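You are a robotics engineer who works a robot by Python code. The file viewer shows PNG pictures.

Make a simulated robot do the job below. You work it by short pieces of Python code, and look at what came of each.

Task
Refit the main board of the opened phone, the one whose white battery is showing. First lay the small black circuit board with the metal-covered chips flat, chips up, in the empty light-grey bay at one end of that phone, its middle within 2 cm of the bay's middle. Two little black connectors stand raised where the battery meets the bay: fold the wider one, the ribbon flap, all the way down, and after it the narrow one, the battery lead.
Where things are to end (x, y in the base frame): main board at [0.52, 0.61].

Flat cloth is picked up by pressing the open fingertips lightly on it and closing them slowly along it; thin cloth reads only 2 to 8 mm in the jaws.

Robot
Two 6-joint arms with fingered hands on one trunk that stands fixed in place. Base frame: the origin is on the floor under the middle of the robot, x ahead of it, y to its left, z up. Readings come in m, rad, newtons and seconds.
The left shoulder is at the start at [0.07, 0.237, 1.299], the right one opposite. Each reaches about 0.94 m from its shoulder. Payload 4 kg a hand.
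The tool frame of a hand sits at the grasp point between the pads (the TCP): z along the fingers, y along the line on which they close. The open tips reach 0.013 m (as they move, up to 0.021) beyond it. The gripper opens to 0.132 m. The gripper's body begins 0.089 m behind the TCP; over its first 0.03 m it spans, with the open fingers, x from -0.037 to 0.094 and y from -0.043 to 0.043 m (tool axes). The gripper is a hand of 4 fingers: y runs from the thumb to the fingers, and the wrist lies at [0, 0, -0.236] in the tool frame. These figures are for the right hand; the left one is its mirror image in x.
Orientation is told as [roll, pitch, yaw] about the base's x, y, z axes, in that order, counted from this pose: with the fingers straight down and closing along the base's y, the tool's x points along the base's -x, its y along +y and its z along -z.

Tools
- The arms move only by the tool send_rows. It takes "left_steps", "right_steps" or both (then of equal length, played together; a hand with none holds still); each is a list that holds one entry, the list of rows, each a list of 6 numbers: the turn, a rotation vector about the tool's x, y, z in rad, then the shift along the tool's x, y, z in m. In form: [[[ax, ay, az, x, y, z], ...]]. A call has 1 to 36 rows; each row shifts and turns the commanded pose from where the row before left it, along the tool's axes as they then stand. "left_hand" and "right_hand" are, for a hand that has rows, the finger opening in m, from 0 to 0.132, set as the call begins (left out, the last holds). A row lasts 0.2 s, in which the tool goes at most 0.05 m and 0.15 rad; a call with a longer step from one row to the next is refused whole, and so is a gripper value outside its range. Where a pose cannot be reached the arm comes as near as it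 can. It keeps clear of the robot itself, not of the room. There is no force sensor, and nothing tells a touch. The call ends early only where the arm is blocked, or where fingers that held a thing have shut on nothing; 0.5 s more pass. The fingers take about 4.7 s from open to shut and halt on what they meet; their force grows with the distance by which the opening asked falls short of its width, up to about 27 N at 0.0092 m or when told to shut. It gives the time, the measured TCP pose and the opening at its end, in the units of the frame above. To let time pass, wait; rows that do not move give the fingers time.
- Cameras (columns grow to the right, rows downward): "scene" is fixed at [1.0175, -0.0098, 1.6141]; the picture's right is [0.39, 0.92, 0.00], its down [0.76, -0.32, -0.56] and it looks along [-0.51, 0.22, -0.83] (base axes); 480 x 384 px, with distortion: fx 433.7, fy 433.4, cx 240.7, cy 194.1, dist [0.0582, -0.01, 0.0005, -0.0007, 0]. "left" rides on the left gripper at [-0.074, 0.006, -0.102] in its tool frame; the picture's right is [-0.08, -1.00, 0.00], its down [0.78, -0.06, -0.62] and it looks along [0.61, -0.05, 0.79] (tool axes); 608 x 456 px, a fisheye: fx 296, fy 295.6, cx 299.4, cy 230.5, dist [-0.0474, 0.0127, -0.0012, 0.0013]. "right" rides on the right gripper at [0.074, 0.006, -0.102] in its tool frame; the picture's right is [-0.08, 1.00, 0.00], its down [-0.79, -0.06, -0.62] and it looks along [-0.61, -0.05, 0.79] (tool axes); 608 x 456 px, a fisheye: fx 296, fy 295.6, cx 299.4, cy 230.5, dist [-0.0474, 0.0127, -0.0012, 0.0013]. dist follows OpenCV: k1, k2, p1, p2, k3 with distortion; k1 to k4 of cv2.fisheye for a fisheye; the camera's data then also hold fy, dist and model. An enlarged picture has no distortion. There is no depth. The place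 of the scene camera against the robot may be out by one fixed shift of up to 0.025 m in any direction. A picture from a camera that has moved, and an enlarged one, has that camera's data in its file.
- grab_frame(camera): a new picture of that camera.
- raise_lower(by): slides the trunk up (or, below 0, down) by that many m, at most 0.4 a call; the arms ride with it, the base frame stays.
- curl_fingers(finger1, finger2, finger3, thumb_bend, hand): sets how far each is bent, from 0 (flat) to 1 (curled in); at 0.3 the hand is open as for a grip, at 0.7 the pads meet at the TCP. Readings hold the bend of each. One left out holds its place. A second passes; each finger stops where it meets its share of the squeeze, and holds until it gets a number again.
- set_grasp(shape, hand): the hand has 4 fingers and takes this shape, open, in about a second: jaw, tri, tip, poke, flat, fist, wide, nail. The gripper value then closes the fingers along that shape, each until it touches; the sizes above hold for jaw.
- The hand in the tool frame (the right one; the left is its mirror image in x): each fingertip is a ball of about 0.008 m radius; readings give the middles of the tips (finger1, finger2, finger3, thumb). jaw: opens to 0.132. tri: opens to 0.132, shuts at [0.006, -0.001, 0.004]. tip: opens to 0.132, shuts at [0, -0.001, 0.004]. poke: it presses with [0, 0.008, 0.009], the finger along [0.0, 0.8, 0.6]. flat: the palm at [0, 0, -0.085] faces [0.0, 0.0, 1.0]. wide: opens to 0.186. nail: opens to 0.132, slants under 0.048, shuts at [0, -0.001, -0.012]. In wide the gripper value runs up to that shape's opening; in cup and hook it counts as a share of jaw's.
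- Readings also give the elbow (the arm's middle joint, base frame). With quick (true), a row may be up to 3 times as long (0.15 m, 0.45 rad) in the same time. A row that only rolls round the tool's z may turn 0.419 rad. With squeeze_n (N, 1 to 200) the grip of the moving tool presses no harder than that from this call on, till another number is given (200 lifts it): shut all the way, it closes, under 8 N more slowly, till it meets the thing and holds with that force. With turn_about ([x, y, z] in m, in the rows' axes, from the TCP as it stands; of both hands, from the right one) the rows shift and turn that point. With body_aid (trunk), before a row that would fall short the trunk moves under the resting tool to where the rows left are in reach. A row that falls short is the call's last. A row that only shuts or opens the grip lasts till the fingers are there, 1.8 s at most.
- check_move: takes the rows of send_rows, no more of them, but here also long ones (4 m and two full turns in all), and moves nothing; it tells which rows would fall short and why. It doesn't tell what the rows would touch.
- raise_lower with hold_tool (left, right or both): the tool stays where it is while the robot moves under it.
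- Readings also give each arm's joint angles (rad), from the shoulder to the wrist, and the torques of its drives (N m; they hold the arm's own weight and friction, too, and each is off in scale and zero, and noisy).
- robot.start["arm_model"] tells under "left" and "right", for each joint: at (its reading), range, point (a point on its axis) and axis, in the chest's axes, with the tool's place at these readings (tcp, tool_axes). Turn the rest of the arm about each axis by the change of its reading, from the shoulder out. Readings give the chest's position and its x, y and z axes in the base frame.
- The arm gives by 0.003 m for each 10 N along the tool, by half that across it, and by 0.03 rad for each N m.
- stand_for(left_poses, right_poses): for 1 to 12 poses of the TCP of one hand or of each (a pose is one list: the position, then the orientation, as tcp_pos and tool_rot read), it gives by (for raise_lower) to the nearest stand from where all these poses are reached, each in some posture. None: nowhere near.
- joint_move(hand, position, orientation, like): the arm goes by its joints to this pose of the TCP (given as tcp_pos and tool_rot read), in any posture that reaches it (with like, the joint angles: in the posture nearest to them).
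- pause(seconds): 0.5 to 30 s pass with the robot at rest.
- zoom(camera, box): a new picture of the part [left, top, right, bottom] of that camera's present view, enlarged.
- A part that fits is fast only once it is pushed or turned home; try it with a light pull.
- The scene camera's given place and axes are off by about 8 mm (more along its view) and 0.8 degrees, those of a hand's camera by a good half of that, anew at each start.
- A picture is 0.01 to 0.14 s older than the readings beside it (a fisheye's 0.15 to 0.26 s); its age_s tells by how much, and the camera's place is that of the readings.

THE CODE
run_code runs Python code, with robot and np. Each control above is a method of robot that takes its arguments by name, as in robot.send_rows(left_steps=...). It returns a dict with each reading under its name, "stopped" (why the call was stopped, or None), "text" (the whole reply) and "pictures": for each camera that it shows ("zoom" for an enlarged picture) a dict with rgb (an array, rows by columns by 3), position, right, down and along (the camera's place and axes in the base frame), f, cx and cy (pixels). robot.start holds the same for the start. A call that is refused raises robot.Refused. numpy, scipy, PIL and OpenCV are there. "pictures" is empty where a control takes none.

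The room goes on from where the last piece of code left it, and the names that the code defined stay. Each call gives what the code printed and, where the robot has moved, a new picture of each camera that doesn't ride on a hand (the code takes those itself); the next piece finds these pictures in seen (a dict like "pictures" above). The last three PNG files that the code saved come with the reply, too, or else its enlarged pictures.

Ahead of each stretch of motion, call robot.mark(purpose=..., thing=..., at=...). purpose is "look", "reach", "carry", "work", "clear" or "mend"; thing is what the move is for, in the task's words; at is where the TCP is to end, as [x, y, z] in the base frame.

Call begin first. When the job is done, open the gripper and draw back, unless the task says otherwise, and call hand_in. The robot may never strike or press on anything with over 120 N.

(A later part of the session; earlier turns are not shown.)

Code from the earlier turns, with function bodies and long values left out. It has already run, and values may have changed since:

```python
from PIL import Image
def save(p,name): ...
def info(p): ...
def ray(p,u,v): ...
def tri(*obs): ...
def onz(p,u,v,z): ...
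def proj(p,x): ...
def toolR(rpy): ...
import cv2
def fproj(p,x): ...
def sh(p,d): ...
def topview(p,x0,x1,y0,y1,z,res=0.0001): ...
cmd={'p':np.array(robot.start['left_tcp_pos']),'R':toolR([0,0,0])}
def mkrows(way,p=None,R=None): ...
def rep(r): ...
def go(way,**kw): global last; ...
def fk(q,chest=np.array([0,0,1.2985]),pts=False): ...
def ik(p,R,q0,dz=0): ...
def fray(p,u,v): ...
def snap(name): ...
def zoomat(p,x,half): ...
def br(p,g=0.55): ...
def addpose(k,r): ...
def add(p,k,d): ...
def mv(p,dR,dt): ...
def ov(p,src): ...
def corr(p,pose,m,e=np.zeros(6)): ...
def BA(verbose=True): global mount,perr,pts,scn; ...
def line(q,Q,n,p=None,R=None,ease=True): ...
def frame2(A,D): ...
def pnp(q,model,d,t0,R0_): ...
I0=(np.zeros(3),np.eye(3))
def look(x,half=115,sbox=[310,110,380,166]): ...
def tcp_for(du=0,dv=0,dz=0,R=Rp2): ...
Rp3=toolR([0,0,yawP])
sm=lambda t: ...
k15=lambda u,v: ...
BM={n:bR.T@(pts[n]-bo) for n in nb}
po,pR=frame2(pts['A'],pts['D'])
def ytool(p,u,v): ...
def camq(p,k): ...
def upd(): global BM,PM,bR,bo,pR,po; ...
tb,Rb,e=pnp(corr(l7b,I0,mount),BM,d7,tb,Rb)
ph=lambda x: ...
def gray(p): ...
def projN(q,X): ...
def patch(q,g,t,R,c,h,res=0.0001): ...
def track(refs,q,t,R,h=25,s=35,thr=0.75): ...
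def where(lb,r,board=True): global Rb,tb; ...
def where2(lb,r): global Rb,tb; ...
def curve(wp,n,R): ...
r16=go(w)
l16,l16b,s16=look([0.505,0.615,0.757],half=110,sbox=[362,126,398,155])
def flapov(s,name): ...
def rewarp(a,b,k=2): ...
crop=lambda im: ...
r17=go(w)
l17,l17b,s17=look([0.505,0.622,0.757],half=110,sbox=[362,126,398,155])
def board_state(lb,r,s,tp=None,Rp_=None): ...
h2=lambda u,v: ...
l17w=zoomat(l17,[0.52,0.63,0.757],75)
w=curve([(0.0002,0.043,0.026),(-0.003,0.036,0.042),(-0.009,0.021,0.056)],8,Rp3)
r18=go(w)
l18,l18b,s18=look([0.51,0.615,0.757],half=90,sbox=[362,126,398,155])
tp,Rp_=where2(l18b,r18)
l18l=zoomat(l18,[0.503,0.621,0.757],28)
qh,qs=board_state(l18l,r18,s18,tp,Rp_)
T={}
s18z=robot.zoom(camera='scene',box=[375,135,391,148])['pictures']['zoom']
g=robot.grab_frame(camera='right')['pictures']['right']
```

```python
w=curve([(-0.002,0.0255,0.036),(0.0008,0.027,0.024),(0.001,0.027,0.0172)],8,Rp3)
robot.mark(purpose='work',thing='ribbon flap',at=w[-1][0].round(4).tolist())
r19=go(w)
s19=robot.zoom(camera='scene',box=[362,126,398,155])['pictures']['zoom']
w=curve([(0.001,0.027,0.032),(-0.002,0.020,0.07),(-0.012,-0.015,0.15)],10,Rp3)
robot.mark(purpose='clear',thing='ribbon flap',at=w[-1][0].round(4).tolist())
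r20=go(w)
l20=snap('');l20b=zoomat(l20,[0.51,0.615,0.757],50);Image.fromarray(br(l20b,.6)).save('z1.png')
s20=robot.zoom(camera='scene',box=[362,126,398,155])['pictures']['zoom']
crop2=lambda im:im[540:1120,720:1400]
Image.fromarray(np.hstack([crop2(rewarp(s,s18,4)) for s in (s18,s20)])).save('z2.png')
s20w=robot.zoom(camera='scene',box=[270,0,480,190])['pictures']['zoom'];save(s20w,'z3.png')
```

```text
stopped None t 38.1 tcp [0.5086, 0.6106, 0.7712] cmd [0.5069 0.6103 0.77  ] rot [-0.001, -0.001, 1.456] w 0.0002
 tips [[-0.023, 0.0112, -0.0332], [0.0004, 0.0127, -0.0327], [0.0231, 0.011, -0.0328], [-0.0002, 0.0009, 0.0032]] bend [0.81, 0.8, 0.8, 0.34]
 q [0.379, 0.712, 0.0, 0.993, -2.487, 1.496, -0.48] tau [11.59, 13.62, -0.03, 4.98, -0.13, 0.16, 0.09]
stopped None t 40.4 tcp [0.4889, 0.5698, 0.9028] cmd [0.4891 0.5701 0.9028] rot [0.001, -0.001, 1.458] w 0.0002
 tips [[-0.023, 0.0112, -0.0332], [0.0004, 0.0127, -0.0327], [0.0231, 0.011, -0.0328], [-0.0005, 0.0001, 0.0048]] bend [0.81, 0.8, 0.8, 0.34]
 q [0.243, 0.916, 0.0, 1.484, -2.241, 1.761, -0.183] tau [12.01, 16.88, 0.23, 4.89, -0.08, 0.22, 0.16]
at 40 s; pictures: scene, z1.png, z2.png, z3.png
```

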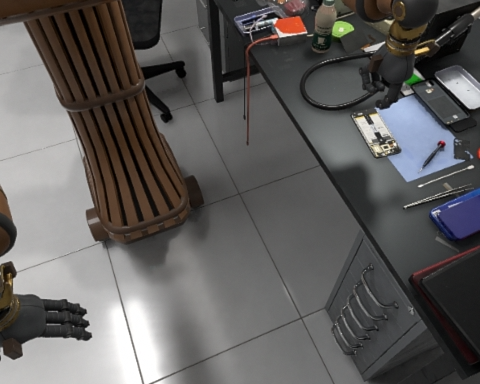

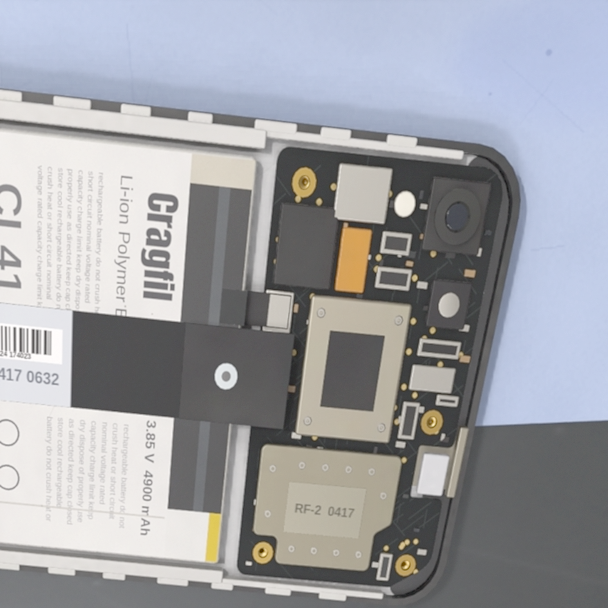

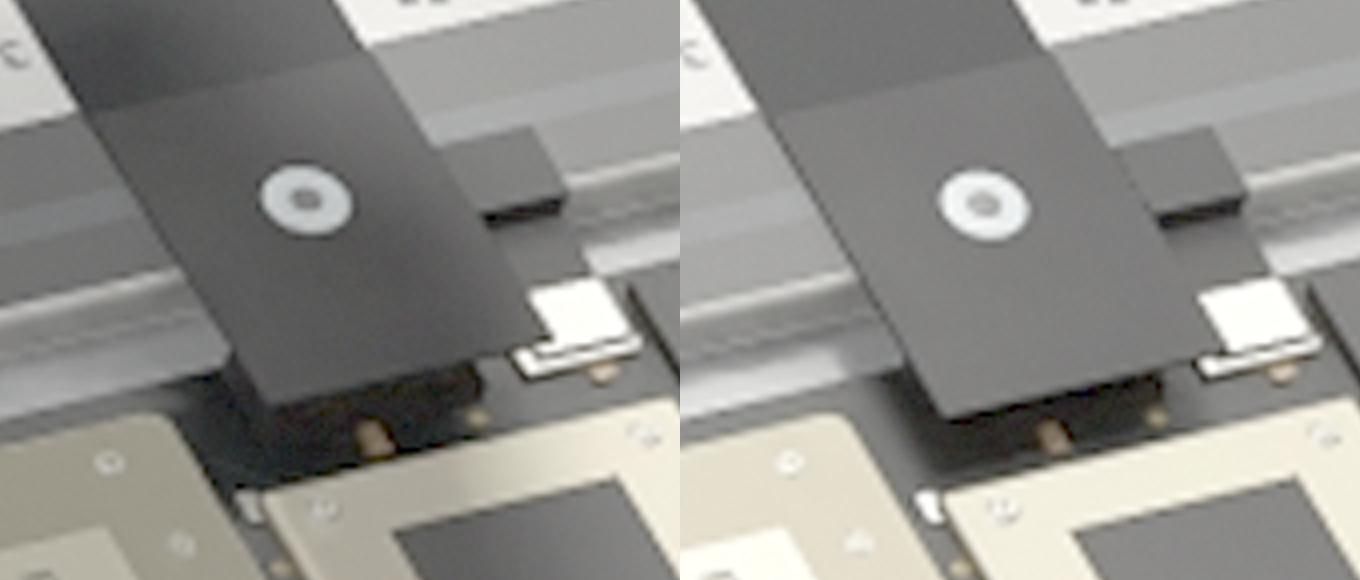

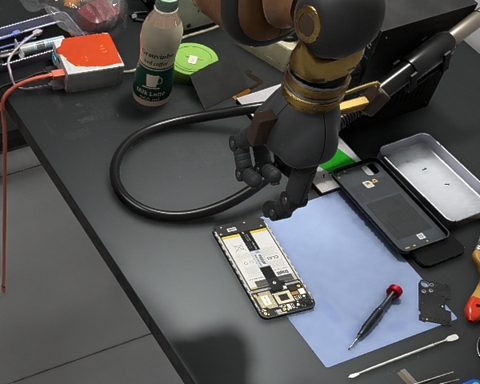

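```python
robot.mark(purpose='clear',thing='phone',at=cmd['p'].round(4).tolist())
r21=robot.set_grasp(shape='jaw',hand='left');rep(r21)
l21=snap('');l21b=zoomat(l21,[0.51,0.615,0.757],50)
tp,Rp_=where2(l21b,r21)
print('board middle',np.array(r21['left_tcp_pos'])+toolR(r21['left_tool_rot'])@(tb+Rb@[0.0146,0.0298,0]))
s21=robot.zoom(camera='scene',box=[345,105,420,165])['pictures']['zoom']
Image.fromarray(cv2.resize(br(s21,.7),None,fx=2,fy=2,interpolation=cv2.INTER_CUBIC)).save('z1.png')
```

```text
stopped None t 41.3 tcp [0.4891, 0.5698, 0.9026] cmd [0.4891 0.5701 0.9028] rot [0.001, 0.001, 1.456] w 0.1314
 tips [[-0.0227, 0.0721, 0.0061], [-0.0001, 0.0723, 0.0059], [0.0235, 0.0718, 0.0066], [-0.0006, -0.0728, 0.0058]] bend [0.31, 0.31, 0.31, 0.31]
 q [0.244, 0.916, 0.0, 1.482, -2.243, 1.761, -0.185] tau [11.69, 17.0, 0.01, 5.12, -0.11, 0.27, 0.21]
phone 48 0.08326529575607822 TCP in phone [-0.0075 -0.015   0.1498] by cmd [-0.012 -0.015  0.15 ] by reading [-0.012  -0.0153  0.1498]
board 10 0.3206946627617526
bD [-0.0004 -0.0005  0.0013]
bA [-0.0001 -0.0004 -0.    ]
bB [-0.     -0.0003 -0.0004]
bC [-0.0002 -0.0002 -0.0002]
board middle [0.5198 0.611  0.7537]
at 41 s; pictures: scene, z1.png
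```

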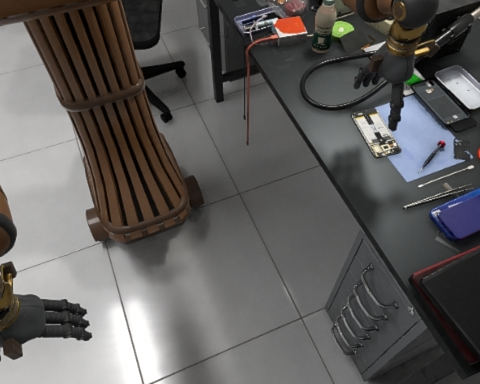

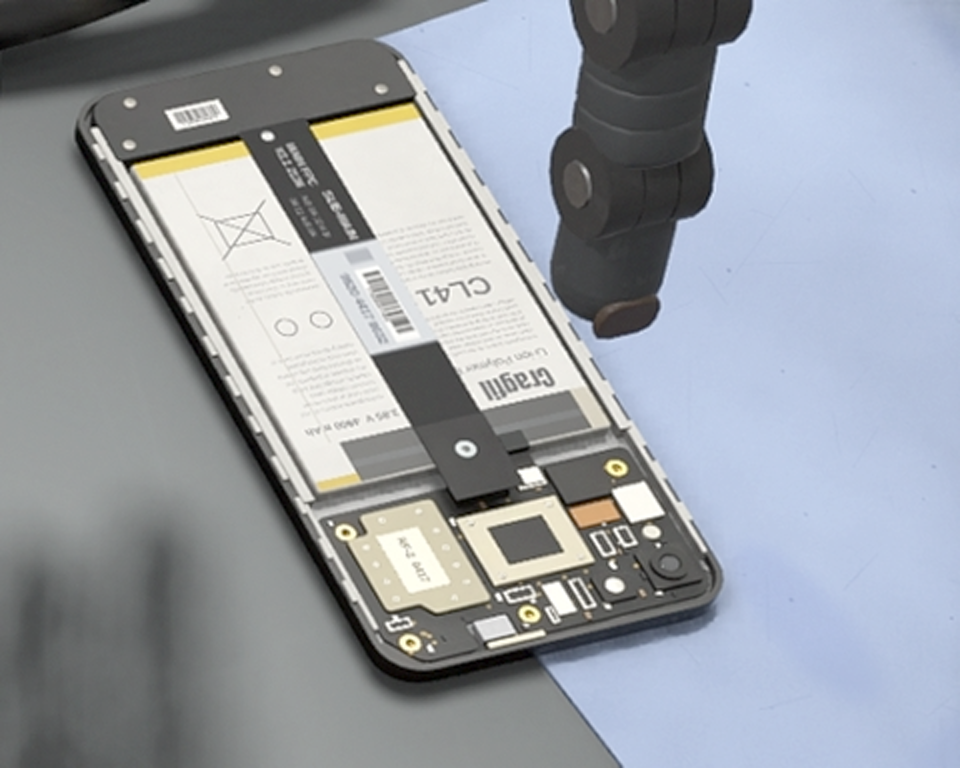

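Request:
hand_in()

```text
Handed in.
```

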